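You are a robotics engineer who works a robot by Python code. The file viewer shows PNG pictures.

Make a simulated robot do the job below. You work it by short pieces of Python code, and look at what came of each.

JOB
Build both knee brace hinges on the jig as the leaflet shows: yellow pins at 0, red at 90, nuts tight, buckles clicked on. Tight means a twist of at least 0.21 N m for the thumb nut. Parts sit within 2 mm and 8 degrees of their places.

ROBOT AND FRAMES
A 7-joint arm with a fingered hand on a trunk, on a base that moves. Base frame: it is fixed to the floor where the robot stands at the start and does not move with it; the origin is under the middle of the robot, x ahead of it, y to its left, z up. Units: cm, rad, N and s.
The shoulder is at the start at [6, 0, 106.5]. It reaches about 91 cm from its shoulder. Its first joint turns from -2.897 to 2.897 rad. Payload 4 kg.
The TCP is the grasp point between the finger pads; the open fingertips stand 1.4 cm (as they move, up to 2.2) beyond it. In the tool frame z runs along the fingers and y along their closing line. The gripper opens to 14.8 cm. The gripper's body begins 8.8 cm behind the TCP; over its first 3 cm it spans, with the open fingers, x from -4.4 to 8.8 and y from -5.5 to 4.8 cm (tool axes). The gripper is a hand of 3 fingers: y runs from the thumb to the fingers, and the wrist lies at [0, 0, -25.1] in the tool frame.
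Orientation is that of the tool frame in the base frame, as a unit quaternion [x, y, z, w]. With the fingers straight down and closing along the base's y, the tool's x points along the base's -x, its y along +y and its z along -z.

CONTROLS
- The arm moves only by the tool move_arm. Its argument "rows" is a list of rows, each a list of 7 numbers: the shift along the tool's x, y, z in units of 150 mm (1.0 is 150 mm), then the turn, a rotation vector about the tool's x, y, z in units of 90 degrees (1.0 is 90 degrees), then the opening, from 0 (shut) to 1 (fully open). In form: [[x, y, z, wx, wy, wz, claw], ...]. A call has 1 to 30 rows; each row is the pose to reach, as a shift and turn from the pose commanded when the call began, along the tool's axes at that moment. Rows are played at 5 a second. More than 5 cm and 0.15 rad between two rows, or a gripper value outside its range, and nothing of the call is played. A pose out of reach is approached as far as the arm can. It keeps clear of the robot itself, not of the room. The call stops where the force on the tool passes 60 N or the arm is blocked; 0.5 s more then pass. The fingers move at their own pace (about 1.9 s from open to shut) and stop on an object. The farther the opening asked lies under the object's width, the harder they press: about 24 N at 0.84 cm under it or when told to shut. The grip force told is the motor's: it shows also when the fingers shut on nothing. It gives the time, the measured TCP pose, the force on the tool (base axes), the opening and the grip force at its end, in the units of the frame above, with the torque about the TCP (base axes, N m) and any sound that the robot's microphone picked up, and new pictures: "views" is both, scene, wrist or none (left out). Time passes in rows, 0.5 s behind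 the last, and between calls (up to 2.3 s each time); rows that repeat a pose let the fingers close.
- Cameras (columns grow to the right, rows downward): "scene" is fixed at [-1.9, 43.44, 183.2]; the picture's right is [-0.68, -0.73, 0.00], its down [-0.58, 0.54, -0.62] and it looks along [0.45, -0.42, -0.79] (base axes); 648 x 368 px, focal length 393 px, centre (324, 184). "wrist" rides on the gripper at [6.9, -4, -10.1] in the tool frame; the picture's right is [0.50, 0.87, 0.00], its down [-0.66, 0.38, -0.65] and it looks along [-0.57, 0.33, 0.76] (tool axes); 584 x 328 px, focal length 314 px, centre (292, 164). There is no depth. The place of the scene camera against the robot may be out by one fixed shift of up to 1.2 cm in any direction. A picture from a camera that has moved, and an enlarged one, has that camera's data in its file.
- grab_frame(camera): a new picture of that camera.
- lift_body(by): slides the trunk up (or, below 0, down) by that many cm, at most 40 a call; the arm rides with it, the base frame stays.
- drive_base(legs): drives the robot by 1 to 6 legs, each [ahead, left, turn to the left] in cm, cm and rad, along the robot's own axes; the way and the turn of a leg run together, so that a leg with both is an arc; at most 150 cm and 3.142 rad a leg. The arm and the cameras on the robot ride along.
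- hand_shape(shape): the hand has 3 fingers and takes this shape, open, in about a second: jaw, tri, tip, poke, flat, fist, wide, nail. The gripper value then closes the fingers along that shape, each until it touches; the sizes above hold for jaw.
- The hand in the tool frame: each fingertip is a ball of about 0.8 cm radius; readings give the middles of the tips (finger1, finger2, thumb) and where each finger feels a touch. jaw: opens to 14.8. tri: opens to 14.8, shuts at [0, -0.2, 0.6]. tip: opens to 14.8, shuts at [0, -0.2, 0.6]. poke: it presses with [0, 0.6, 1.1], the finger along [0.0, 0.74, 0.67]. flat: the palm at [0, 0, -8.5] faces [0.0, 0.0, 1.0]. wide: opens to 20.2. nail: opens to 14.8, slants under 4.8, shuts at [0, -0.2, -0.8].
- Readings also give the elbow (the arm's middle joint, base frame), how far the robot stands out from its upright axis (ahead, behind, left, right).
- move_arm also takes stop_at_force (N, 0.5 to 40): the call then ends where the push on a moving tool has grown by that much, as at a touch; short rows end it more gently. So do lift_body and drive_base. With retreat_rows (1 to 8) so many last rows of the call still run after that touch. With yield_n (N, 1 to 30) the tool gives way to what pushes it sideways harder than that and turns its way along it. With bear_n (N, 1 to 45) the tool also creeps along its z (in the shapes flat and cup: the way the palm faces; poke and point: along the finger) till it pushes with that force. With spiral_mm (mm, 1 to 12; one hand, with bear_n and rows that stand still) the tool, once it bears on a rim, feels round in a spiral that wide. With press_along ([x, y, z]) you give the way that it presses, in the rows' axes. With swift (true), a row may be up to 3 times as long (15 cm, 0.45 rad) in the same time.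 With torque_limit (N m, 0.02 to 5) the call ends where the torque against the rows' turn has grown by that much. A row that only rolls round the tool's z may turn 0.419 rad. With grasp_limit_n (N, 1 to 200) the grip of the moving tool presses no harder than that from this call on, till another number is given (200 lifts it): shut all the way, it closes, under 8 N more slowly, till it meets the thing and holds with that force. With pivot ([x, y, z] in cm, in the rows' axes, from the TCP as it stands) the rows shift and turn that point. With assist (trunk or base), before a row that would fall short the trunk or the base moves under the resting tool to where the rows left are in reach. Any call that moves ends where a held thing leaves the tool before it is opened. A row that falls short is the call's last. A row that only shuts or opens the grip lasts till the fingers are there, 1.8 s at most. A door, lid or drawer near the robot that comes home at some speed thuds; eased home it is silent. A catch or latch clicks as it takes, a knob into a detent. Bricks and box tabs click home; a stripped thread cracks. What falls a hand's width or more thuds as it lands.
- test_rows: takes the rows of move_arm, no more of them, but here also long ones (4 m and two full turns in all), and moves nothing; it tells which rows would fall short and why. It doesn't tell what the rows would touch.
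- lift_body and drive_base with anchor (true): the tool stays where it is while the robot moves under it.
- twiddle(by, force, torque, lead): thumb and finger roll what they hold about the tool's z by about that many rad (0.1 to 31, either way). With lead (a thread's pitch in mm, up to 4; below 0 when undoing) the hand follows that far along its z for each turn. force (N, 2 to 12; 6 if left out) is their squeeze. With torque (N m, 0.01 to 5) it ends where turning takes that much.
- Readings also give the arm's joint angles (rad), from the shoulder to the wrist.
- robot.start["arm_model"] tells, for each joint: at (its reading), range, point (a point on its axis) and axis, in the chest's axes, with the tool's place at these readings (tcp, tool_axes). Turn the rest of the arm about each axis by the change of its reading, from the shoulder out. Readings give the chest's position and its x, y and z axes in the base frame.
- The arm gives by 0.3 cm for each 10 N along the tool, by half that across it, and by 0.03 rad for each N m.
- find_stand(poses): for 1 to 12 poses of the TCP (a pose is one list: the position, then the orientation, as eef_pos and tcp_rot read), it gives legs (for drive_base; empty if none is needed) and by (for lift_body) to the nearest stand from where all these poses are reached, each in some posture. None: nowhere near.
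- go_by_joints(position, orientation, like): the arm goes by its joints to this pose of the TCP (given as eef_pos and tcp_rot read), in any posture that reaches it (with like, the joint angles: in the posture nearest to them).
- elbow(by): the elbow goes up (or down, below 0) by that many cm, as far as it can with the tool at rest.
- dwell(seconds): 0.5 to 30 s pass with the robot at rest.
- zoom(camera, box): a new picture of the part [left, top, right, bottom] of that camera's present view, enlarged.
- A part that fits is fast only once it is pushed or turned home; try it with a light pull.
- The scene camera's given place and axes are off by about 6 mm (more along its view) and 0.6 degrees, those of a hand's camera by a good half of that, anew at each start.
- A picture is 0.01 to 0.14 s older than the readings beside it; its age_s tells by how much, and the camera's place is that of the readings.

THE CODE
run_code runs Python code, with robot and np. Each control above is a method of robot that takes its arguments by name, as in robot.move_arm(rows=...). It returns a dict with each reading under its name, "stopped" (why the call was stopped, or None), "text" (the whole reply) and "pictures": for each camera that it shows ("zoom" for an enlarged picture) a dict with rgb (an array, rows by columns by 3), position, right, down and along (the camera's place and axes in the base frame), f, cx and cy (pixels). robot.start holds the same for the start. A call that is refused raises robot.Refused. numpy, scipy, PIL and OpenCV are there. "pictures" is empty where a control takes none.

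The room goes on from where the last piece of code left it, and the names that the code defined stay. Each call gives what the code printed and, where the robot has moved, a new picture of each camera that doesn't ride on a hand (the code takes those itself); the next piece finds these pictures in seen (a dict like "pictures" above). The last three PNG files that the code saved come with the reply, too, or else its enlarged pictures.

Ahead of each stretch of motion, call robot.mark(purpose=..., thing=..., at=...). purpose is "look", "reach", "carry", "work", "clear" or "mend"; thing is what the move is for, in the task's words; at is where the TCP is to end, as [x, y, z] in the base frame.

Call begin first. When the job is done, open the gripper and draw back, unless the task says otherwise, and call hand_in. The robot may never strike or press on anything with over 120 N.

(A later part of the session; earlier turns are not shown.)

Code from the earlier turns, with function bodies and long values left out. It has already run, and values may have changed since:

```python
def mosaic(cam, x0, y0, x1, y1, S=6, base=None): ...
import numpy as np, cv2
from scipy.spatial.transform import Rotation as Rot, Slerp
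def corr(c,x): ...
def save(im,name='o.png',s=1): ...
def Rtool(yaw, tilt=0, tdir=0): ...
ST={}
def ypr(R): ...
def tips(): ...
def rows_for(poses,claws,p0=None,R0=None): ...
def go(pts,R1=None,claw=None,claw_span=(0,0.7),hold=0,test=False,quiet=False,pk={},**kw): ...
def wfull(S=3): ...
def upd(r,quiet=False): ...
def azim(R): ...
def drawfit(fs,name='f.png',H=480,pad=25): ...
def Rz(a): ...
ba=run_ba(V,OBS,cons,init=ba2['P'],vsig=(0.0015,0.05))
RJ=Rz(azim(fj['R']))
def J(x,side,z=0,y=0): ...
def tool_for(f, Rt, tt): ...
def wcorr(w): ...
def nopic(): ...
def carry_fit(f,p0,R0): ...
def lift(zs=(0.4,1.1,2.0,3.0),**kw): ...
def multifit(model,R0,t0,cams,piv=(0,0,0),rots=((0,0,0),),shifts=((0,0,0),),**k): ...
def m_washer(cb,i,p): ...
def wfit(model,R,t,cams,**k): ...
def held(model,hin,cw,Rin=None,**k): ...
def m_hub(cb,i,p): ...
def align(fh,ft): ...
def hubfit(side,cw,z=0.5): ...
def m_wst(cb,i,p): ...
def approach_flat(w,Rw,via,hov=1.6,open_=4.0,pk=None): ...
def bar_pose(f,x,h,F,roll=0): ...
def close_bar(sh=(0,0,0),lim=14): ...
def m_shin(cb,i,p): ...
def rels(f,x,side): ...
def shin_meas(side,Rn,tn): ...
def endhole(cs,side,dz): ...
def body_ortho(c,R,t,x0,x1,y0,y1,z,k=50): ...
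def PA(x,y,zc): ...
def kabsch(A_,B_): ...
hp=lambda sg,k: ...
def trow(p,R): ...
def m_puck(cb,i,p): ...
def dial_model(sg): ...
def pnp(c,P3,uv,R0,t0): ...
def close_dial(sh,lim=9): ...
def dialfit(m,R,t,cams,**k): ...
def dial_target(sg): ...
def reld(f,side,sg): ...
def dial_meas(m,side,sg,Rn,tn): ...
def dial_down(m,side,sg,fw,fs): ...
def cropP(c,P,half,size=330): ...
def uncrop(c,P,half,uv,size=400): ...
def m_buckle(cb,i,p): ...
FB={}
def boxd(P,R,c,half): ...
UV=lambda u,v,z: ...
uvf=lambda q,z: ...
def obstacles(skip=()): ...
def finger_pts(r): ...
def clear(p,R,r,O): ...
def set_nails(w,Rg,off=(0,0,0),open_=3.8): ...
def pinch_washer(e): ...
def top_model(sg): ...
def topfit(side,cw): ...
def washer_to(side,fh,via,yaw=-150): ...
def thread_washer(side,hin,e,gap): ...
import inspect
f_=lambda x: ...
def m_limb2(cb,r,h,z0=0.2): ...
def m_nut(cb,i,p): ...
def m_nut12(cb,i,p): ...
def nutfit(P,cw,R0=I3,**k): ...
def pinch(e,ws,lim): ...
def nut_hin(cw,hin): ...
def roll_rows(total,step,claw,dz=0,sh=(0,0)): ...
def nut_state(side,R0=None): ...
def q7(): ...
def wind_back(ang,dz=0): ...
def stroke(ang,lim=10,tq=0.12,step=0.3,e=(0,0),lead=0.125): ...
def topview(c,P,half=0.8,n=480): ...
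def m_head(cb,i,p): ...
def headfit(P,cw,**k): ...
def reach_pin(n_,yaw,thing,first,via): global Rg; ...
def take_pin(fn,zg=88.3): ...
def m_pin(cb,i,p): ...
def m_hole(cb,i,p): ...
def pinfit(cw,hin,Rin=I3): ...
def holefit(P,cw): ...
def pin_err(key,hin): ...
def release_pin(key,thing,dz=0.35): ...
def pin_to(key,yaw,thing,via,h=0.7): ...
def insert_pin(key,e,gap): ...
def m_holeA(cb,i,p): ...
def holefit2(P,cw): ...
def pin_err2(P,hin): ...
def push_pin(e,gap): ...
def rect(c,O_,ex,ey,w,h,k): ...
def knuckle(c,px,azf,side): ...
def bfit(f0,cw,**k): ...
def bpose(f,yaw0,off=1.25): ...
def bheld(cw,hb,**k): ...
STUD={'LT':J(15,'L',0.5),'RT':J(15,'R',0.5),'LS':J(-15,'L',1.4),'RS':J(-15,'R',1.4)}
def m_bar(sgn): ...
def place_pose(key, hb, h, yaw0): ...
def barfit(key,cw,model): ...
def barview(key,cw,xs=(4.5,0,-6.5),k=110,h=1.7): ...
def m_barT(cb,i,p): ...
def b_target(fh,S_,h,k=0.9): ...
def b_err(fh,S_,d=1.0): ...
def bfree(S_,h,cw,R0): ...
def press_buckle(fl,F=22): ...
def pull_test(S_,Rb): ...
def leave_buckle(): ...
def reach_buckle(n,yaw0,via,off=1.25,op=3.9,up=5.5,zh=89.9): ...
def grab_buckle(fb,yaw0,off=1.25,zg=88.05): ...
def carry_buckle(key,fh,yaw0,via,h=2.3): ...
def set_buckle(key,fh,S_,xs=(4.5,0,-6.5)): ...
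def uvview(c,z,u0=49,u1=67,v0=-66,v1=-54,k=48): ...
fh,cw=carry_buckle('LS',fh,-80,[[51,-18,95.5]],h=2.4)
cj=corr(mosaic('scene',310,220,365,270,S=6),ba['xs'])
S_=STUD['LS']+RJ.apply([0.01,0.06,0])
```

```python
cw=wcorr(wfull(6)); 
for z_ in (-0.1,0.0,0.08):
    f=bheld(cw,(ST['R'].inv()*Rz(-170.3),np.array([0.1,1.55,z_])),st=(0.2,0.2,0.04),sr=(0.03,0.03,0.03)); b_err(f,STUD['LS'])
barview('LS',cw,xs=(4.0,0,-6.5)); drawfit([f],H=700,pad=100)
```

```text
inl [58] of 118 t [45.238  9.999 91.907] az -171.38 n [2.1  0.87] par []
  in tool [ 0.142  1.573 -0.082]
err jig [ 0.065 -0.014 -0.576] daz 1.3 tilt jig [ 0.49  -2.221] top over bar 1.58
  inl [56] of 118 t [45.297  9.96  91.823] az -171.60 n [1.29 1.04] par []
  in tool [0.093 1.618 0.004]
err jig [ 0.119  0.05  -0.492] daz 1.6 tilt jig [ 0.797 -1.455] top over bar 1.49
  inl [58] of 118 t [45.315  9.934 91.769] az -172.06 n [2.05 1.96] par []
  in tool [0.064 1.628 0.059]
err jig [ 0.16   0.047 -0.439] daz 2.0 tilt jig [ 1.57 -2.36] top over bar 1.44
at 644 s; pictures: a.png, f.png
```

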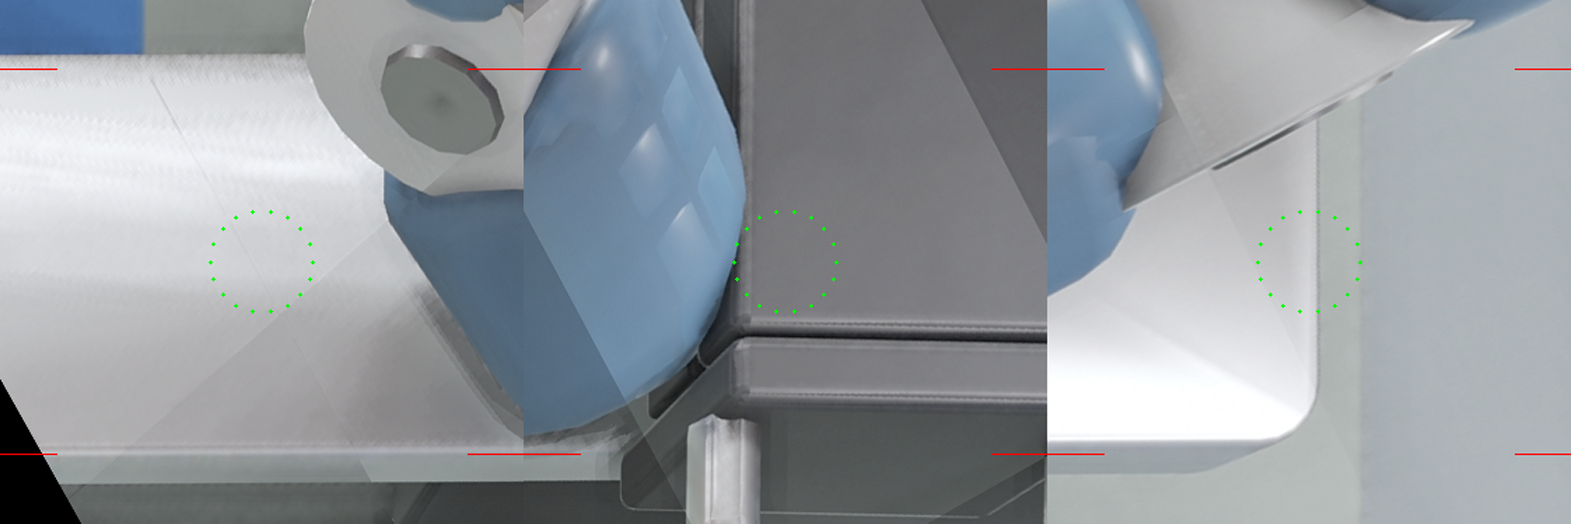

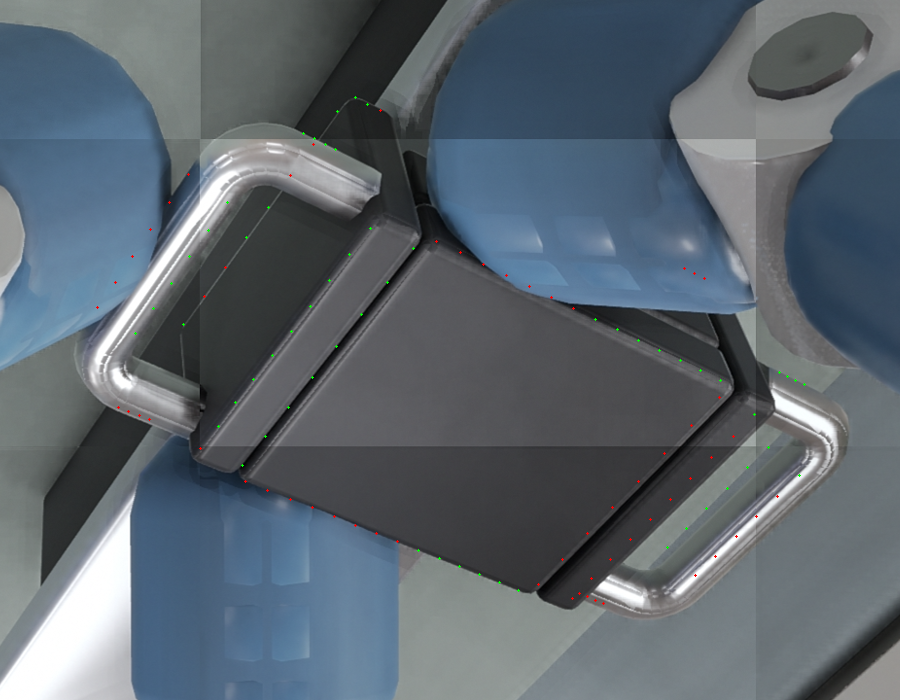

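```python
S_=STUD['LS']+RJ.apply([-0.04,-0.05,0])
r=upd(robot.move_arm(rows=[[0,0,0,0,0,0,3.1/14.8],[0,0,0,0,0,0,3.3/14.8],[0,0,-0.1/15,0,0,0,4.3/14.8]])); ST['claw']=4.3/14.8
cw=wcorr(wfull(6)); fl=bfree(S_,1.2,cw,Rz(-170)); drawfit([fl],H=600,pad=100)
```

```text
t 646.1 p [43.64  9.52 91.75] yaw -79.75 tilt [3.36 0.83] F [0.0, -0.7, 2.9] T [-0.07, -0.05, 0.02] w 4.42 gf 0.0 stop None {'touch': [None, [-2.81, 1.14, 1.41], None]}
  inl [73] of 118 t [45.107  9.982 91.512] az -170.83 n [-0.06  0.38] par []
err jig [ 0.017 -0.157 -0.181] daz 0.8 tilt jig [ 0.386 -0.011] top over bar 1.18
at 646 s; pictures: scene, f.png
```

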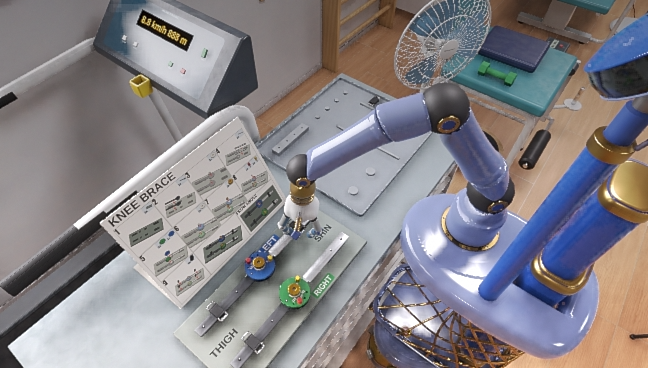

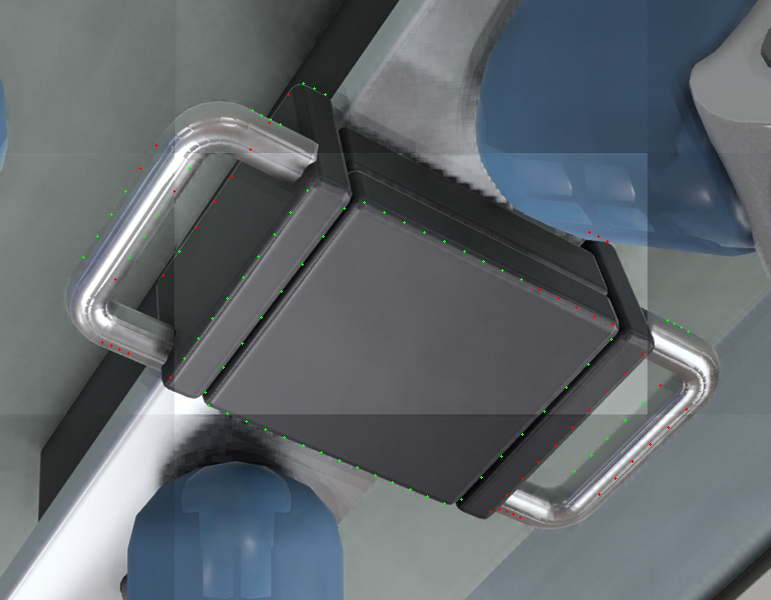

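```python
S_=STUD['LS']+RJ.apply([-0.03,0.05,0])
def pull_test(S_,Rb):
    p=ST['p'].copy(); Rv=Rtool(ypr(ST['R'])[0]); c=np.r_[S_[:2],0]-Rv.apply([0,1.25,0]); zb=S_[2]+1.65
    robot.mark(purpose='work',thing='buckle',at=list(c+[0,0,zb]))
    xy=lambda f:np.r_[p[:2]*(1-f)+c[:2]*f,0]
    ps=[p+[0,0,0.45],xy(0.3)+[0,0,zb+1.2],xy(0.7)+[0,0,zb+1.2],xy(1)+[0,0,zb+1.15],xy(1)+[0,0,zb+0.9],xy(1)+[0,0,zb+0.5],xy(1)+[0,0,zb+0.2],xy(1)+[0,0,zb]]
    r=upd(robot.move_arm(rows=rows_for([(x,Rv) for x in ps],np.array([0.3,1.8,3.3,4.1,4.1,4.1,4.1,4.1])/14.8))); ST['claw']=4.1/14.8; tips()
    cw=wcorr(wfull()); f0=bfree(S_,1.0,cw,Rb); e=ST['R'].inv().apply(f0['t']-ST['p']); s=np.array([e[0],e[1]-1.25,0])*0.7/15
    r=upd(robot.move_arm(rows=[[*s,0,0,0,w_/14.8] for w_ in (3.5,3.1,2.7,2.7,0)],grasp_limit_n=7,bear_n=2)); ST['claw']=0; tips()
    r=lift((0.1,0.2,0.3,0.4,0.4,0.4,0.4))
    cw=wcorr(wfull()); f1=bfree(S_,1.0,cw,Rb); drawfit([f0,f1],H=450,pad=100); return r,f0,f1
r=press_buckle(fl)
if r.get('heard'):
    r,f0,f1=pull_test(S_,fl['R'])
else:
    cw=wcorr(wfull(6)); fl2=bfree(S_,1.0,cw,fl['R']); drawfit([fl2],H=700,pad=150)
```

```text
t 648.0 p [45.16 10.   93.28] yaw -79.7 tilt [0.18 0.14] F [0.4, 0.0, 0.5] T [-0.01, -0.02, 0.01] w 0.59 gf 0.1 stop None 
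t 650.2 p [45.22 10.08 92.71] yaw -79.68 tilt [0.23 0.14] F [-0.4, -0.8, 0.3] T [-0.04, 0.01, 0.0] w 0.38 gf 6.5 stop stopped in row 9: the force on the tool changed by as much as was asked; the commanded pose now lies on the row's line, as far along as the tool got {'heard': 'snap', 'stopped in row 9': "the force on the tool changed by as much as was asked; the commanded pose now lies on the row's line, as far along as the tool got"}
tips [[0.57, 0.32, 0.41], [-0.71, 0.28, 0.51], [0.04, -0.74, 0.46]] q [-0.709, 0.536, -0.047, 1.649, 0.03, 0.951, 0.648] chest [6.83, -27.77, 106.43]
TCP over rest height -0.2063853893453853
t 652.3 p [43.83  9.64 91.99] yaw -79.7 tilt [-0.07 -0.17] F [-0.1, -0.4, 0.5] T [-0.01, 0.02, -0.03] w 4.06 gf 0.1 stop None 
tips [[2.43, 1.4, 0.59], [-2.53, 1.36, 0.62], [0.02, -2.89, 0.57]] q [-0.724, 0.524, -0.044, 1.7, 0.026, 0.923, 0.665] chest [6.83, -27.77, 106.45]
  inl [65] of 118 t [45.156  9.993 91.366] az -170.54 n [-0.17  0.34] par []
err jig [ 0.024 -0.005 -0.035] daz 0.5 tilt jig [0.368 0.113] top over bar 1.03
t 654.6 p [43.99  9.81 91.88] yaw -79.69 tilt [-0.15 -0.11] F [0.9, -0.2, 1.6] T [0.04, 0.02, 0.0] w 3.14 gf 7.1 stop None {'mean force': [0.3, -0.28, 1.17], 'touch': [[1.23, 0.87, 0.52], [-1.2, 0.83, 0.57], [0.03, -1.36, 0.78]]}
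tips [[1.74, 0.9, 0.39], [-1.86, 0.89, 0.37], [0.04, -1.89, 0.34]] q [-0.723, 0.531, -0.042, 1.691, 0.028, 0.925, 0.665] chest [6.82, -27.78, 106.45]
t 656.0 p [44.02  9.89 92.3 ] yaw -79.67 tilt [-0.01 -0.09] F [0.4, -0.1, 1.7] T [0.04, -0.01, -0.01] w 2.64 gf 5.2 stop stopped in row 6: the held thing left the tool; the commanded pose is now the measured one {'mean force': [0.96, -0.4, 0.71], 'touch': [[1.18, 0.84, 0.88], [-1.19, 0.94, 0.89], None], 'stopped in row 6': 'the held thing left the tool; the commanded pose is now the measured one'}
tips [[1.7, 0.86, 0.42], [-1.67, 0.9, 0.4], [0.03, -1.62, 0.4]] q [-0.723, 0.524, -0.044, 1.689, 0.026, 0.934, 0.665] chest [6.83, -27.77, 106.45]
  inl [36] of 118 t [45.144 10.102 91.455] az -169.89 n [ 1.37 -2.64] par []
err jig [-0.141 -0.016 -0.125] daz -0.1 tilt jig [-2.839 -0.892] top over bar 1.12
at 659 s; pictures: scene, f.png
```

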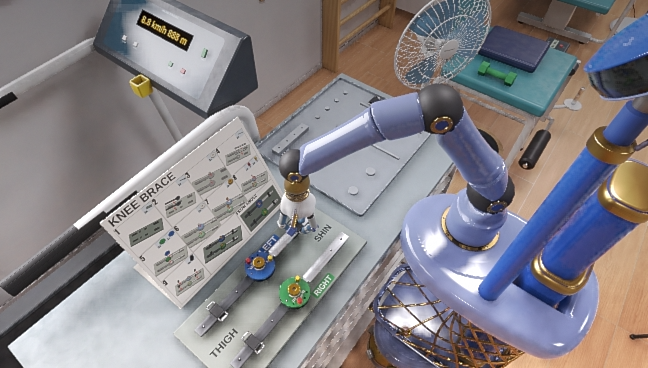

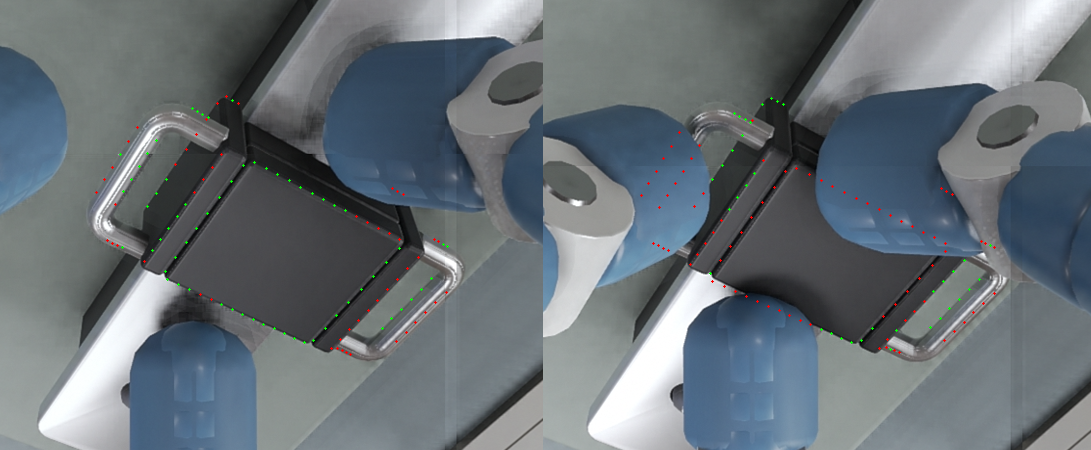

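```python
robot.mark(purpose='work',thing='buckle',at=list(ST['p']-[0,0,0.3]))
dz=ST['p'][2]-(S_[2]+1.47)
r=upd(robot.move_arm(rows=[[0,0,0,0,0,0,3.9/14.8],[0,0,0.6*dz/15,0,0,0,3.9/14.8],[0,0,dz/15,0,0,0,3.9/14.8]])); ST['claw']=3.9/14.8
r=upd(robot.move_arm(rows=[[0,0,0,0,0,0,w_/14.8] for w_ in (3.4,3.0,2.7,2.7,0)],grasp_limit_n=7,bear_n=3)); ST['claw']=0; tips()
r=lift((0.1,0.2,0.3,0.4,0.4,0.4,0.4))
cw=wcorr(wfull()); f1=bfree(S_,1.0,cw,fl['R']); drawfit([f1],H=450,pad=100)
```

```text
t 659.9 p [43.93  9.74 91.83] yaw -79.68 tilt [-0.12 -0.12] F [-0.2, 0.4, 0.9] T [0.0, -0.01, 0.0] w 3.93 gf 0.1 stop None 
t 662.3 p [43.88  9.81 91.6 ] yaw -79.72 tilt [-0.09 -0.09] F [0.3, -0.8, 2.6] T [-0.05, 0.02, 0.0] w 3.32 gf 7.2 stop None {'mean force': [-0.17, -0.05, 2.47], 'touch': [[1.17, 0.99, 0.55], [-1.44, 1.11, 0.69], [-0.03, -1.48, 0.67]]}
tips [[1.69, 1.03, 0.3], [-1.94, 1.0, 0.4], [-0.01, -2.11, 0.42]] q [-0.724, 0.536, -0.042, 1.695, 0.026, 0.915, 0.667] chest [6.81, -27.79, 106.45]
t 663.8 p [43.97  9.82 91.77] yaw -79.72 tilt [-0.09 -0.18] F [-0.2, -1.1, -1.5] T [-0.01, 0.0, 0.0] w 3.2 gf 4.7 stop None {'mean force': [0.21, -0.05, -2.04], 'touch': [[1.08, 1.04, 0.5], [-1.32, 1.1, 0.53], [-0.01, -1.4, 0.73]]}
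tips [[1.8, 0.97, 0.43], [-1.91, 1.12, 0.49], [0.0, -2.14, 0.52]] q [-0.723, 0.532, -0.042, 1.691, 0.026, 0.922, 0.665] chest [6.84, -27.76, 106.45]
  inl [58] of 118 t [45.127 10.005 91.419] az -170.69 n [-0.05  0.04] par []
err jig [ 0.001 -0.034 -0.088] daz 0.7 tilt jig [0.052 0.042] top over bar 1.09
at 664 s; pictures: scene, f.png
```

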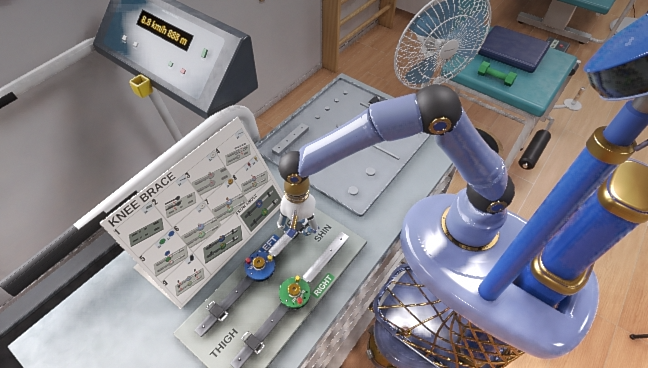

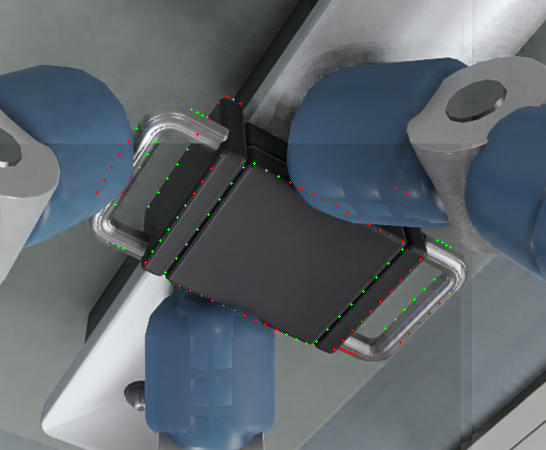

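```python
TH=np.radians(22); TX=Rot.from_rotvec([TH,0,0])
def b4pose(f,d=0.25):
    yaw=azim(f['R'])%180-90; R0=Rtool(yaw); return f['t']*[1,1,0]-R0.apply([0,d+0.78,0]),R0*TX,R0
FB['b4']=dict(FB['b4'],R=Rz(-83.7),t=np.array([69.70,-48.38,87.924]))
t,Rg,R0=b4pose(FB['b4']); print(t,ypr(R0),[(t+[0,0,88.45]+Rg.apply(x)).round(2) for x in ([2.3,1.32,0.6],[0,-2.65,0.6],[0,0,-25])],trow(t+[0,0,88.3],Rg))
leave_buckle()
robot.mark(purpose='reach',thing='buckle',at=list(t+[0,0,88.35])); p=ST['p'].copy()
pts=[p+[0,0,4.5],[50,-12,96.5],t+[-1,3,94.5],t+[0,0,90.5]]
r=go(pts,Rg,claw=3.75/14.8,claw_span=(0.2,0.7),pk=dict(vmax=4.0,round_r=3,rot_span=(0.15,0.9)),hold=1); tips()
cw=wcorr(wfull(6)); fb=bfit(FB['b4'],cw,sr=(0.002,0.002,0.02)); print(fb['t']-FB['b4']['t'],R0.inv().apply(fb['t']-ST['p']))
drawfit([fb],H=600,pad=300)
```

```text
[ 69.813 -49.404   0.   ] (np.float64(6.3), array([0., 0.])) [array([ 67.42, -48.66,  87.4 ]), array([ 70.11, -52.07,  88.89]), array([ 68.79, -40.1 , 111.63])] every row is in reach
t 670.6 p [ 69.76 -49.31  90.47] yaw 6.0 tilt [  2.17 -21.29] F [-0.1, -0.3, -0.2] T [-0.01, 0.0, -0.01] w 3.77 gf 0.0 stop None 
tips [[2.35, 1.28, 0.62], [-2.23, 1.47, 0.62], [0.04, -2.64, 0.61]] q [0.368, 0.841, -0.07, 1.241, -0.377, 0.965, -1.71] chest [6.84, -27.78, 106.45]
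  inl [45] of 110 t [ 69.751 -48.323  87.924] az -83.29 n [-0.06 -0.01] par []
[0.051 0.057 0.   ] [-0.104  0.982  2.544]
at 671 s; pictures: scene, f.png
```

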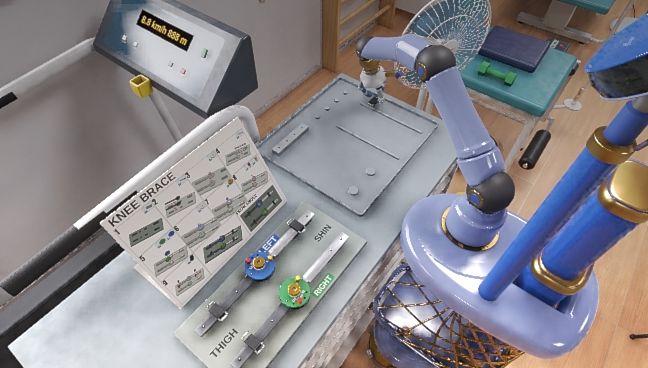

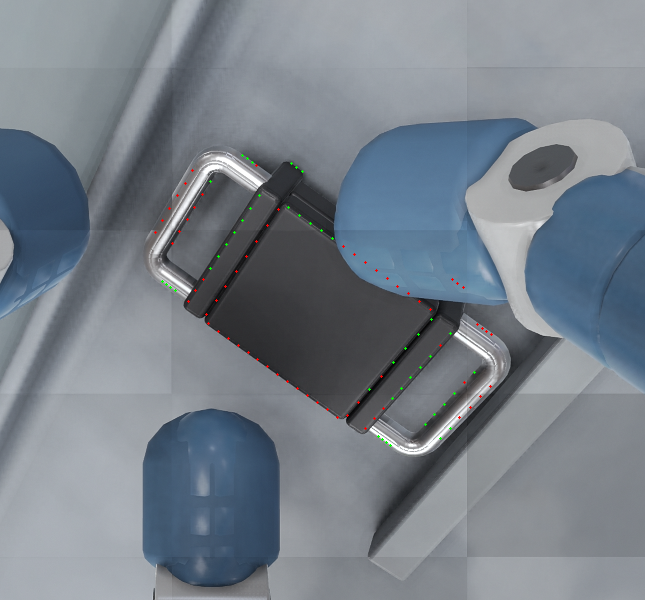

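```python
t,Rg,R0=b4pose(fb); t=ST['p']*[1,1,0]+0.85*(t-ST['p']*[1,1,0])
r=go([t+[0,0,89.8],t+[0,0,88.5]],Rg,pk=dict(vmax=0.5,round_r=0.2),stop_at_force=3); tips()
cw=wcorr(wfull()); fb=bfit(fb,cw,sr=(0.002,0.002,0.02)); e=R0.inv().apply(fb['t']-ST['p']); print(e)
if abs(ST['p'][2]-88.5)<0.25:
    p=ST['p'].copy(); q=p+R0.apply([e[0],e[1]-1.03,0])*0.7; q[2]=88.32
    ws=(3.5,3.2,2.95,2.7,2.7,2.7,2.7); fr=(0.3,0.7,1,1,1,1,1)
    r=upd(robot.move_arm(rows=rows_for([(p+(q-p)*f_,ST['R']) for f_ in fr],np.array(ws)/14.8),grasp_limit_n=6)); ST['claw']=2.7/14.8; tips()
cw=wcorr(wfull()); fb2=bfit(fb,cw,sr=(0.03,0.03,0.05),st=(0.3,0.3,0.05)); print(R0.inv().apply(fb2['t']-ST['p']))
drawfit([fb,fb2],H=500,pad=120)
```

```text
t 672.1 p [ 69.74 -49.3   88.52] yaw 7.03 tilt [  2.52 -21.23] F [-0.5, 0.3, 2.4] T [0.04, 0.01, -0.02] w 3.77 gf 0.0 stop None {'touch': [[2.04, 1.67, 1.52], [-1.97, 1.66, 1.46], None]}
tips [[2.35, 1.28, 0.62], [-2.23, 1.47, 0.62], [-0.06, -2.67, 0.57]] q [0.368, 0.866, -0.07, 1.257, -0.386, 0.92, -1.709] chest [6.83, -27.78, 106.45]
  inl [55] of 110 t [ 69.656 -48.289  87.925] az -83.06 n [-0.14 -0.01] par []
[-0.031  1.015  0.593]
t 674.3 p [ 69.9  -49.38  88.3 ] yaw 6.97 tilt [  2.47 -21.14] F [0.0, 0.0, 0.0] T [0.0, 0.0, -0.02] w 3.11 gf 5.7 stop None {'mean force': [-0.06, 0.0, 0.14], 'touch': [[1.22, 0.91, 0.33], [-1.2, 0.88, 0.43], None]}
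tips [[1.81, 0.91, 0.4], [-1.82, 0.92, 0.36], [0.03, -1.72, 0.38]] q [0.368, 0.869, -0.07, 1.257, -0.387, 0.916, -1.705] chest [6.84, -27.78, 106.45]
  inl [45] of 110 t [ 69.797 -48.16   87.938] az -83.49 n [-2.39  1.88] par []
[-0.045  1.218  0.364]
at 674 s; pictures: scene, f.png
```

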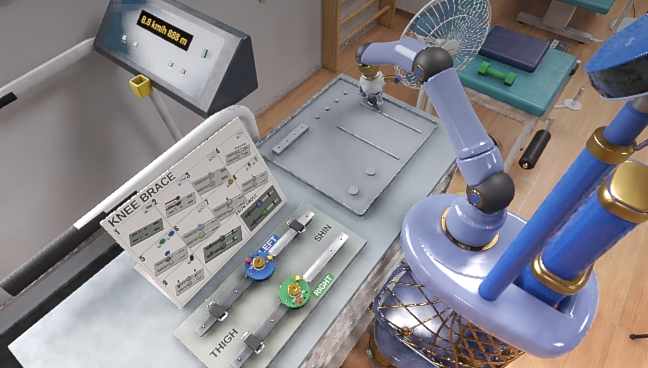

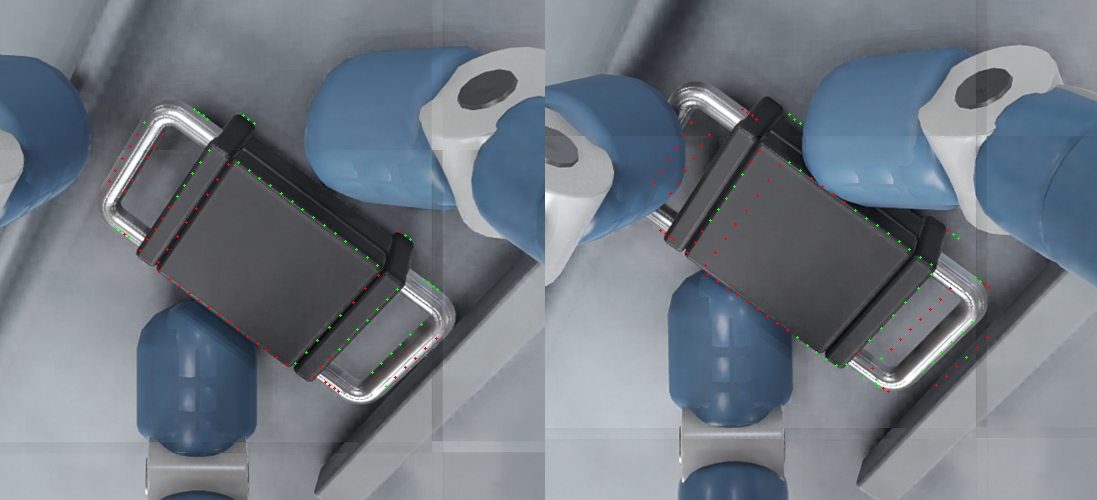

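```python
fb2=wfit(m_buckle,fb['R'],ST['p']*[1,1,0]+R0.apply([-0.05,0.85,0])+[0,0,87.93],[cw],sr=(0.02,0.02,0.03),st=(0.2,0.2,0.02),shifts=[R0.apply([0,a,0]) for a in (-0.15,0,0.15)],ranges=(0.12,0.08,0.05,0.04)); print(R0.inv().apply(fb2['t']-ST['p']))
hb=(ST['R'].inv()*fb2['R'],ST['R'].inv().apply(fb2['t']-ST['p']))
r=lift((0.2,0.6,1.2,2.0,2.3))
cw=wcorr(wfull(6)); fh=bheld(cw,hb,st=(0.1,0.1,0.05)); drawfit([fb2,fh],H=500,pad=120)
```

```text
inl [54] of 110 t [ 69.834 -48.565  87.941] az -82.57 n [-1.04 -0.7 ] par []
[-0.034  0.812  0.361]
t 675.6 p [ 69.88 -49.4   90.66] yaw 7.01 tilt [  2.6  -21.16] F [-0.3, -0.4, -0.8] T [0.02, -0.03, 0.0] w 3.11 gf 5.9 stop None {'touch': [[1.17, 0.87, 0.38], [-1.23, 0.87, 0.43], None]}
tips [[1.81, 0.91, 0.4], [-1.82, 0.92, 0.36], [0.03, -1.72, 0.38]] q [0.372, 0.836, -0.063, 1.241, -0.382, 0.962, -1.726] chest [6.83, -27.78, 106.45]
  inl [63] of 110 t [ 69.771 -48.635  90.413] az -82.25 n [-0.38 -0.88] par []
  in tool [ 0.014  0.806 -0.055]
at 676 s; pictures: scene, f.png
```

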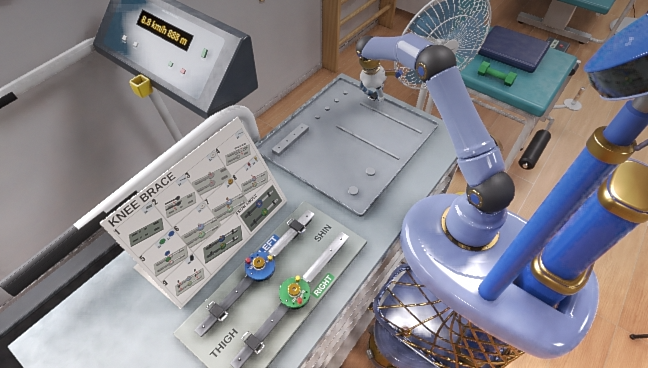

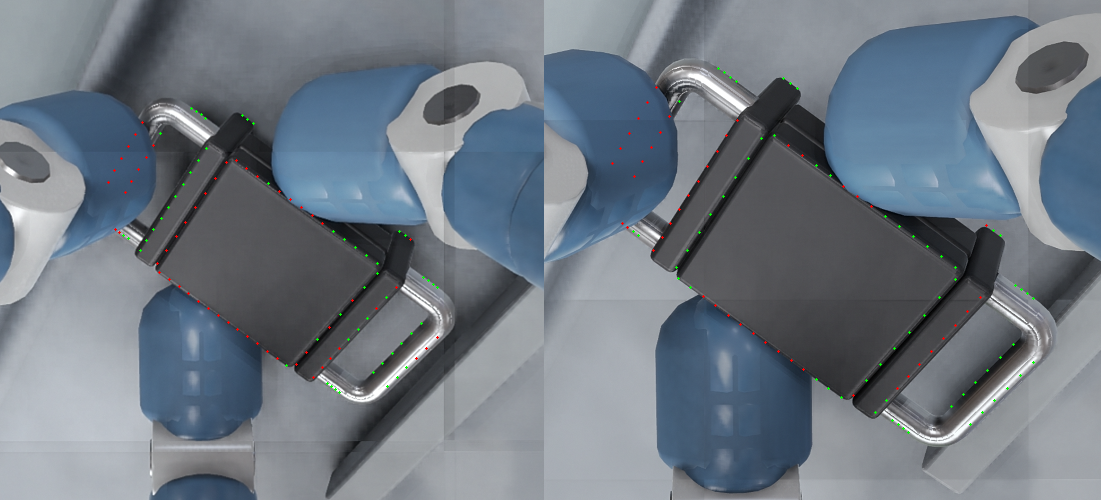

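```python
Rt=Rz(azim(RJ)-270); dR=Rz(azim(Rt)-azim(fh['R'])); pt,Rp=tool_for(fh,dR*fh['R'],STUD['RS']+[0,0,2.4]); print(pt,trow(pt,Rp),trow(pt-[0,0,1.2],Rp))
robot.mark(purpose='carry',thing='buckle',at=list(pt-[0,0,1.1])); p=ST['p'].copy()
r=go([p+[-1,2,3.5],[46,-18,95.5],pt+[1.2,-5,2.8],pt],Rp,pk=dict(vmax=3.4,round_r=4,rot_span=(0,0.85)),hold=1); tips()
cw=wcorr(wfull(6)); fh=bheld(cw,fh['hb'],st=(0.15,0.15,0.05)); b_err(fh,STUD['RS']); drawfit([fh],H=500,pad=150); barview('RS',cw,xs=(4.0,-4.5,-6.5))
```

```text
[32.629  7.836 92.981] every row is in reach every row is in reach
t 680.8 p [32.76  7.98 92.53] yaw -80.97 tilt [-21.07  -3.48] F [0.6, -0.2, -0.8] T [0.06, -0.04, -0.02] w 3.11 gf 6.5 stop None {'touch': [[1.18, 0.91, 0.48], [-1.18, 0.93, 0.41], None]}
tips [[1.81, 0.91, 0.4], [-1.82, 0.92, 0.36], [0.03, -1.72, 0.38]] q [-0.696, 0.508, 0.031, 1.773, 0.258, 1.161, 0.6] chest [6.83, -27.77, 106.5]
  inl [55] of 110 t [33.553  8.094 92.315] az -170.22 n [ 0.31 -2.19] par []
  in tool [-0.01   0.827 -0.095]
err jig [-0.13   0.188 -0.984] daz 0.2 tilt jig [-2.211  0.071] top over bar 1.98
at 681 s; pictures: scene, f.png, a.png
```

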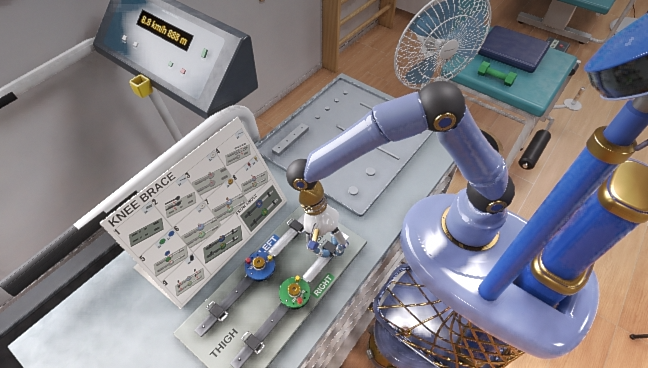

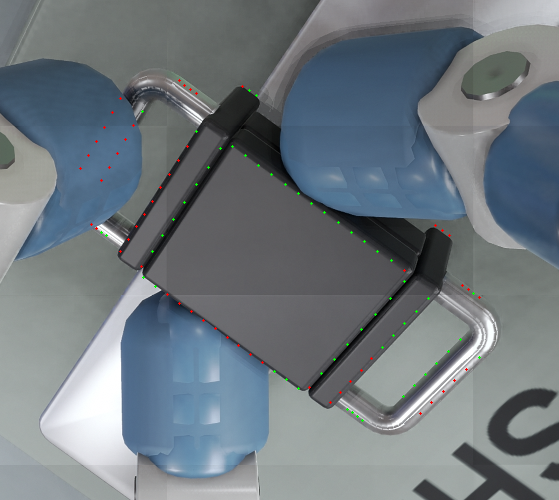

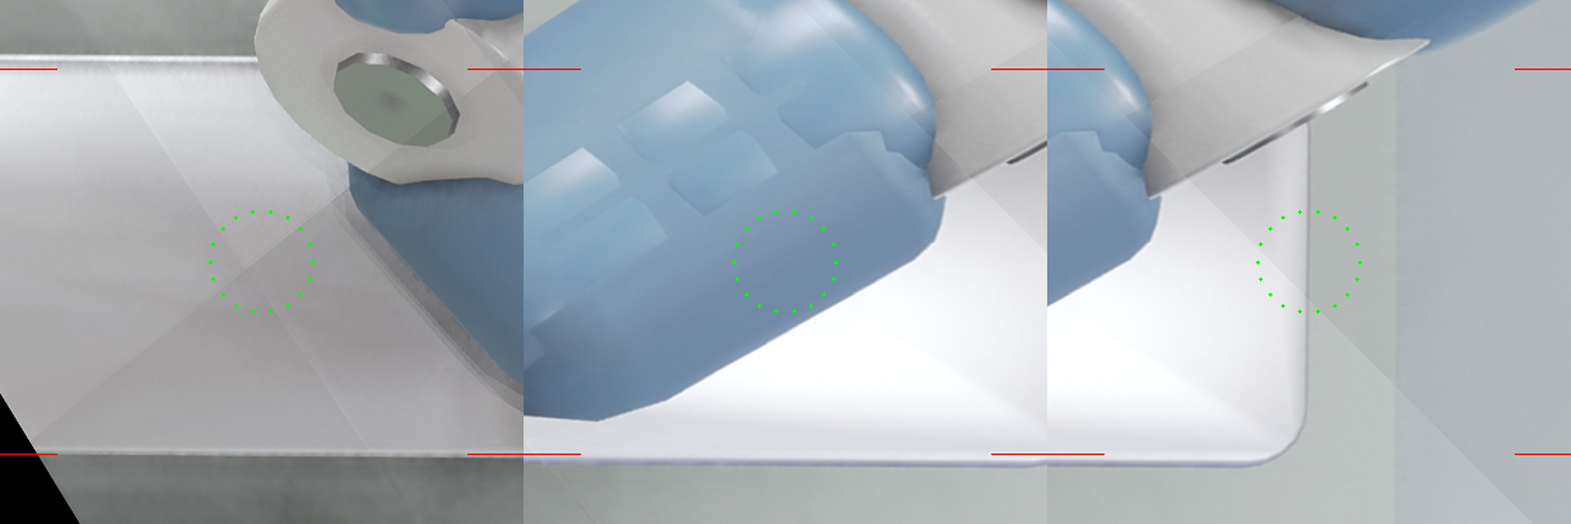

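```python
S_=STUD['RS']+RJ.apply([0.0,-0.02,0])
pt,Rt=b_target(fh,S_,1.75,k=0.4); pt[:2]=ST['p'][:2]+0.8*(pt[:2]-ST['p'][:2])
r=go(pt,Rt,pk=dict(vmax=0.3,wmax=0.03))
cw=wcorr(wfull(6)); fh=bheld(cw,fh['hb'],st=(0.15,0.15,0.04)); e=RJ.apply(b_err(fh,S_)*[1,1,0])
if np.linalg.norm(e)<0.2:
    p=ST['p'].copy(); q=p+e*0.7
    r=go([q+[0,0,-0.1],q+[0,0,-0.85]],ST['R'],pk=dict(vmax=0.15,round_r=0.05),stop_at_force=5); tips()
    cw=wcorr(wfull(6)); fh=bheld(cw,fh['hb'],st=(0.15,0.15,0.04)); b_err(fh,S_)
barview('RS',cw,xs=(4.0,0,-6.5)); drawfit([fh],H=500,pad=100)
```

```text
t 681.8 p [32.55  7.78 92.32] yaw -81.27 tilt [-20.73  -4.37] F [-0.6, -0.2, 0.1] T [-0.04, 0.01, 0.03] w 3.11 gf 5.8 stop None {'touch': [[1.22, 0.87, 0.43], [-1.18, 0.89, 0.39], None]}
  inl [53] of 110 t [33.349  7.888 92.098] az -170.18 n [-0.04 -1.29] par []
  in tool [-0.013  0.828 -0.092]
err jig [ 0.055 -0.067 -0.767] daz 0.1 tilt jig [-1.261  0.261] top over bar 1.77
t 683.7 p [32.64  7.87 91.86] yaw -81.27 tilt [-20.72  -4.36] F [0.3, -0.8, 1.8] T [-0.01, -0.04, 0.01] w 3.13 gf 6.0 stop stopped in row 7: the force on the tool changed by as much as was asked; the commanded pose now lies on the row's line, as far along as the tool got {'touch': [[1.25, 0.8, 0.65], [-1.31, 0.86, 0.33], None], 'stopped in row 7': "the force on the tool changed by as much as was asked; the commanded pose now lies on the row's line, as far along as the tool got"}
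tips [[1.85, 0.79, 0.36], [-1.92, 0.82, 0.36], [0.03, -1.72, 0.38]] q [-0.705, 0.522, 0.03, 1.775, 0.248, 1.152, 0.614] chest [6.82, -27.78, 106.5]
  inl [46] of 110 t [33.475  7.9   91.63 ] az -170.51 n [-0.61 -1.74] par []
  in tool [-0.103  0.851 -0.092]
err jig [ 0.059  0.071 -0.299] daz 0.5 tilt jig [-1.607  0.901] top over bar 1.30
at 684 s; pictures: scene, a.png, f.png
```

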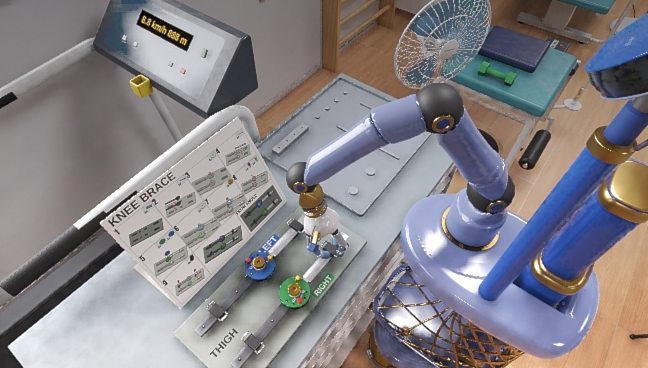

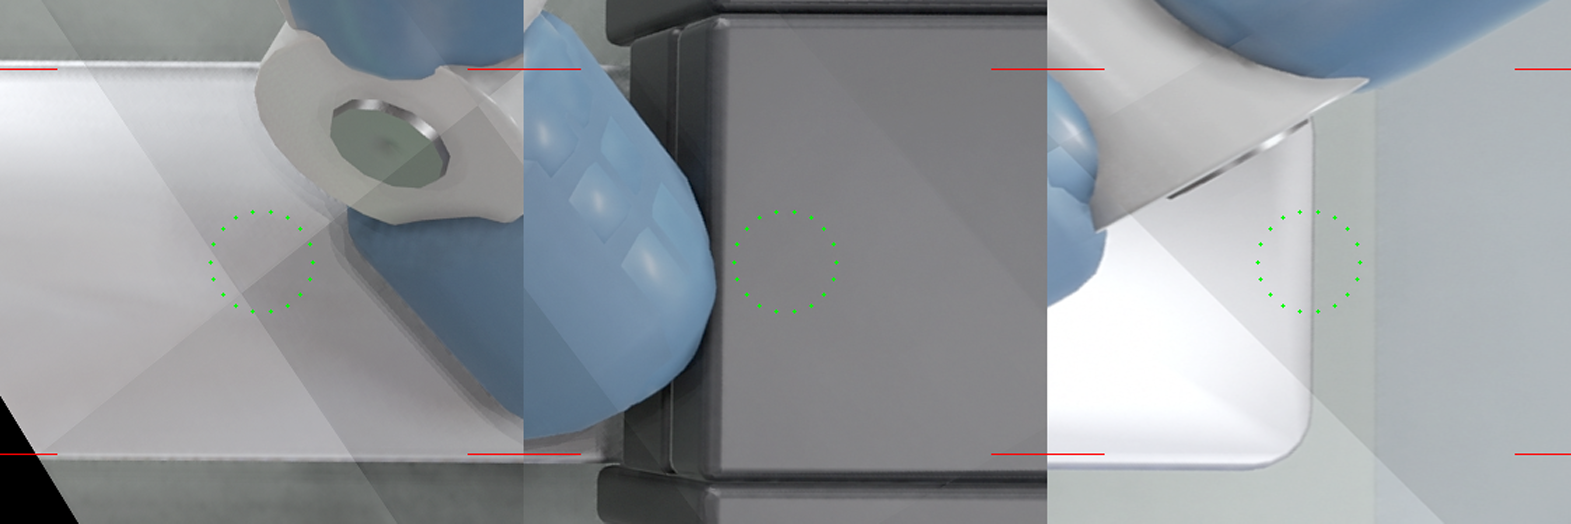

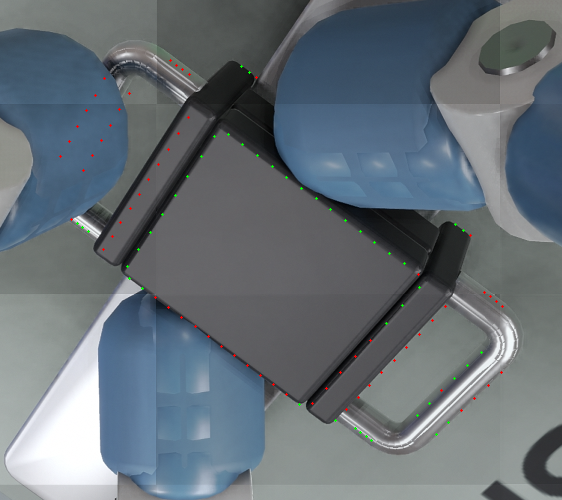

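```python
p=ST['p'].copy()
r=upd(robot.move_arm(rows=rows_for([(p+[0,0,0.1],ST['R']),(p+[0,0,0.45],ST['R'])],[3.3/14.8,4.3/14.8]))); ST['claw']=4.3/14.8
cw=wcorr(wfull(6)); fl=bfree(S_,1.2,cw,Rz(-170)); drawfit([fl],name='g.png',H=500,pad=100)
tl=np.degrees(np.hypot(*fl['R'].apply([0,0,1])[:2]))
if tl<4 and fl['t'][2]-S_[2]<1.35 and np.linalg.norm((fl['t']-S_)[:2])<0.25:
    r=press_buckle(fl)
    if r.get('heard'):
        src=inspect.getsource(pull_test).replace('zb=S_[2]+1.65','zb=S_[2]+1.5').replace('bear_n=2)','bear_n=3)').replace('zb+1.2]','zb+1.35]').replace('zb+1.15]','zb+1.3]'); exec(src)
        r,f0,f1=pull_test(S_,fl['R'])
```

```text
t 684.6 p [32.65  7.88 92.32] yaw -81.34 tilt [-20.79  -4.32] F [-0.4, -0.4, 2.7] T [0.03, -0.01, 0.01] w 4.3 gf 0.1 stop None {'touch': [[2.15, 1.79, 1.46], [-2.26, 1.83, 1.38], None]}
  inl [59] of 110 t [33.303  8.103 91.895] az -168.39 n [-2.8  -0.18] par []
err jig [-0.138 -0.03  -0.564] daz -1.6 tilt jig [0.306 2.79 ] top over bar 1.56
at 685 s; pictures: scene, g.png
```

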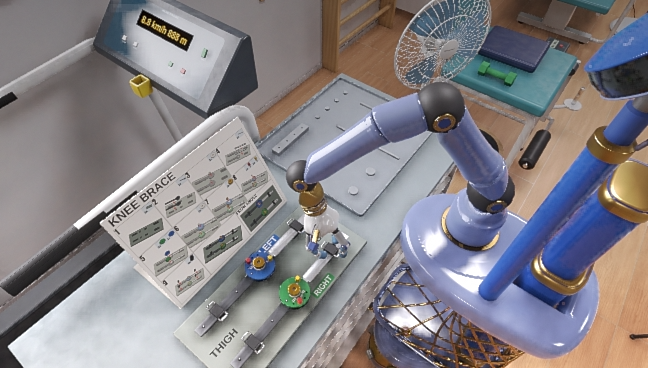

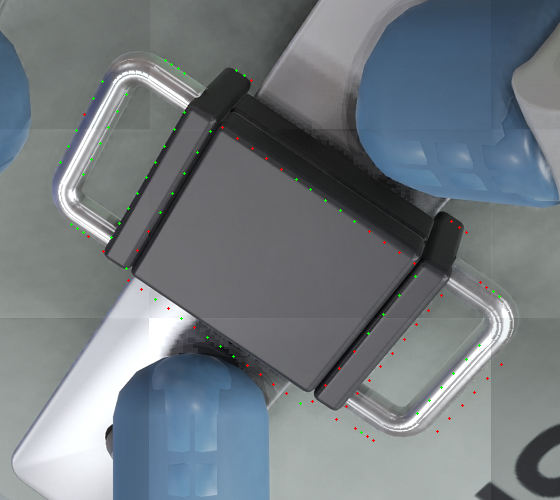

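```python
fl=wfit(m_buckle,Rz(-170),S_+[0,0,1.15],[cw],sr=(0.02,0.02,0.03),st=(0.1,0.1,0.1),shifts=[(0,0,0),(0,0,0.1),(0,0,-0.1),(0.1,0,0),(-0.1,0,0)],ranges=(0.1,0.06,0.04)); b_err(fl,S_); drawfit([fl],name='g.png',H=500,pad=100)
tl=np.degrees(np.hypot(*fl['R'].apply([0,0,1])[:2]))
if tl<4 and fl['t'][2]-S_[2]<1.35 and np.linalg.norm((fl['t']-S_)[:2])<0.25:
    r=press_buckle(fl)
    if r.get('heard'):
        src=inspect.getsource(pull_test).replace('zb=S_[2]+1.65','zb=S_[2]+1.5').replace('bear_n=2)','bear_n=3)').replace('zb+1.2]','zb+1.35]').replace('zb+1.15]','zb+1.3]'); exec(src)
        r,f0,f1=pull_test(S_,fl['R'])
```

```text
inl [70] of 110 t [33.316  7.966 91.553] az -168.12 n [ 0.71 -2.58] par []
err jig [-0.053 -0.094 -0.223] daz -1.9 tilt jig [-2.665 -0.249] top over bar 1.22
t 686.5 p [33.29  8.04 93.25] yaw -81.34 tilt [-0.17 -0.01] F [-1.2, 0.6, 0.0] T [-0.01, 0.0, 0.02] w 0.56 gf 3.5 stop None 
t 688.5 p [33.32  7.99 92.89] yaw -81.24 tilt [-0.03  0.33] F [-0.3, 0.6, 3.8] T [0.03, 0.0, -0.03] w 0.18 gf 0.2 stop stopped in row 8: the force on the tool changed by as much as was asked; the commanded pose now lies on the row's line, as far along as the tool got {'touch': [[0.66, 0.51, 1.47], None, [-0.21, -0.97, 1.49]], 'heard': 'snap', 'stopped in row 8': "the force on the tool changed by as much as was asked; the commanded pose now lies on the row's line, as far along as the tool got"}
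tips [[0.79, 0.5, 0.68], [-0.83, 0.49, 0.63], [-0.01, -0.94, 0.64]] q [-0.885, 0.318, -0.026, 2.002, 0.014, 0.817, 0.873] chest [6.82, -27.77, 106.49]
TCP over rest height -0.06294889747897514
t 690.5 p [32.19  7.69 91.8 ] yaw -81.25 tilt [ 0.21 -0.27] F [0.4, 0.2, 2.2] T [0.06, -0.03, 0.0] w 4.06 gf 0.0 stop None {'touch': [[2.37, 1.35, 1.61], [-2.38, 1.31, 1.47], None]}
tips [[2.44, 1.37, 0.61], [-2.38, 1.38, 0.6], [0.03, -2.94, 0.62]] q [-0.906, 0.325, -0.021, 2.037, 0.003, 0.784, 0.906] chest [6.82, -27.77, 106.51]
  inl [71] of 118 t [33.316  7.972 91.409] az -168.56 n [-0.12  0.16] par []
err jig [-0.009 -0.087 -0.077] daz -1.5 tilt jig [0.181 0.087] top over bar 1.08
t 692.6 p [32.15  7.74 91.61] yaw -81.27 tilt [ 0.12 -0.4 ] F [1.1, -0.9, 3.7] T [-0.03, 0.01, -0.01] w 3.35 gf 6.9 stop None {'mean force': [0.48, 0.05, 3.18], 'touch': [[1.23, 0.99, 0.45], [-1.22, 1.03, 0.37], [0.01, -1.43, 0.58]]}
tips [[1.86, 0.99, 0.41], [-1.8, 1.03, 0.42], [0.05, -1.97, 0.36]] q [-0.908, 0.33, -0.021, 2.035, 0.003, 0.78, 0.908] chest [6.82, -27.78, 106.5]
t 694.2 p [32.17  7.72 91.87] yaw -81.25 tilt [ 0.06 -0.46] F [0.3, -1.5, -1.8] T [-0.02, 0.05, -0.05] w 3.24 gf 7.5 stop None {'mean force': [-0.01, -0.75, -2.25], 'touch': [[1.19, 1.11, 0.44], [-1.16, 0.99, 0.46], [-0.09, -1.46, 0.74]]}
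tips [[1.81, 1.09, 0.42], [-1.8, 1.03, 0.42], [0.05, -1.97, 0.36]] q [-0.906, 0.326, -0.021, 2.033, 0.003, 0.787, 0.908] chest [6.83, -27.77, 106.5]
  inl [43] of 118 t [33.355  7.995 91.48 ] az -168.39 n [1.71 0.1 ] par []
err jig [-0.031 -0.076 -0.149] daz -1.6 tilt jig [-0.201 -1.701] top over bar 1.15
at 694 s; pictures: scene, g.png, f.png
```

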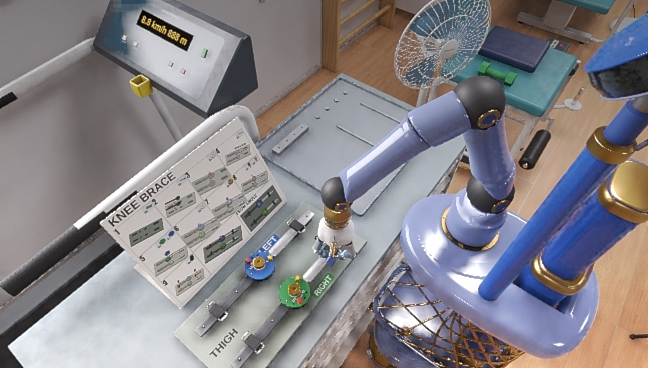

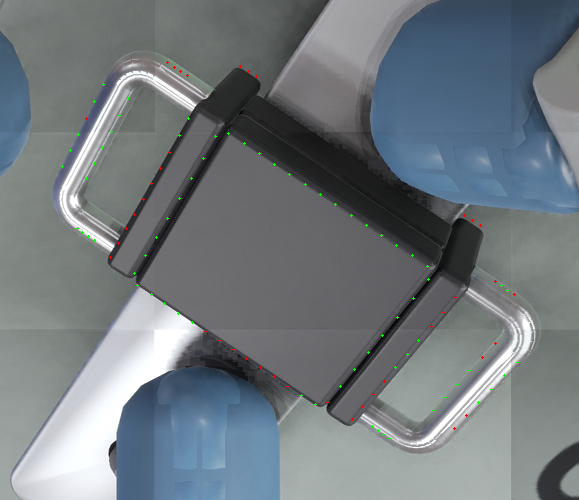

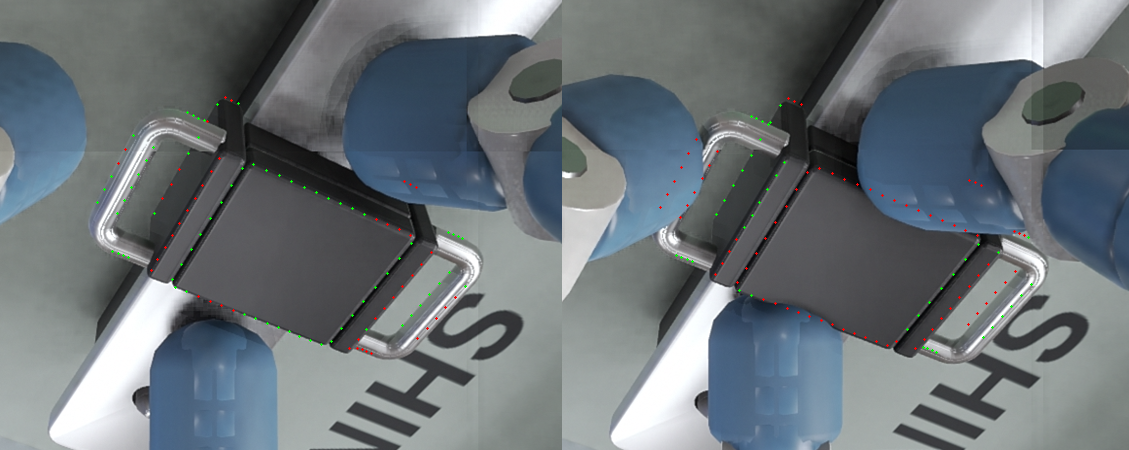

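```python
leave_buckle()
p=ST['p'].copy(); q=np.array([40,-14,104.0])
robot.mark(purpose='clear',thing='knee brace hinges',at=list(q))
r=go([p+[0,0,6],q],ST['R'],claw=1.0,claw_span=(0.3,1.0),pk=dict(vmax=3.4,round_r=4),hold=1)
cj=corr(mosaic('scene',165,190,385,368,S=6),ba['xs']); save(cj['rgb'],'a.png',1)
im=rect(cj,J(24,'L',1.5,-6),-RJ.apply([1,0,0]),RJ.apply([0,1,0]),48,24,34); save(im,'b.png',1)
save(np.hstack([cropP(cj,J(0,s_,2.5),5,700) for s_ in 'LR']),'c.png',1)
```

```text
t 699.3 p [ 40.04 -13.95 104.02] yaw -81.3 tilt [ 0.05 -0.41] F [0.1, -0.8, 0.3] T [0.04, -0.02, 0.0] w 14.68 gf 0.1 stop None
at 699 s; pictures: scene, a.png, b.png, c.png
```

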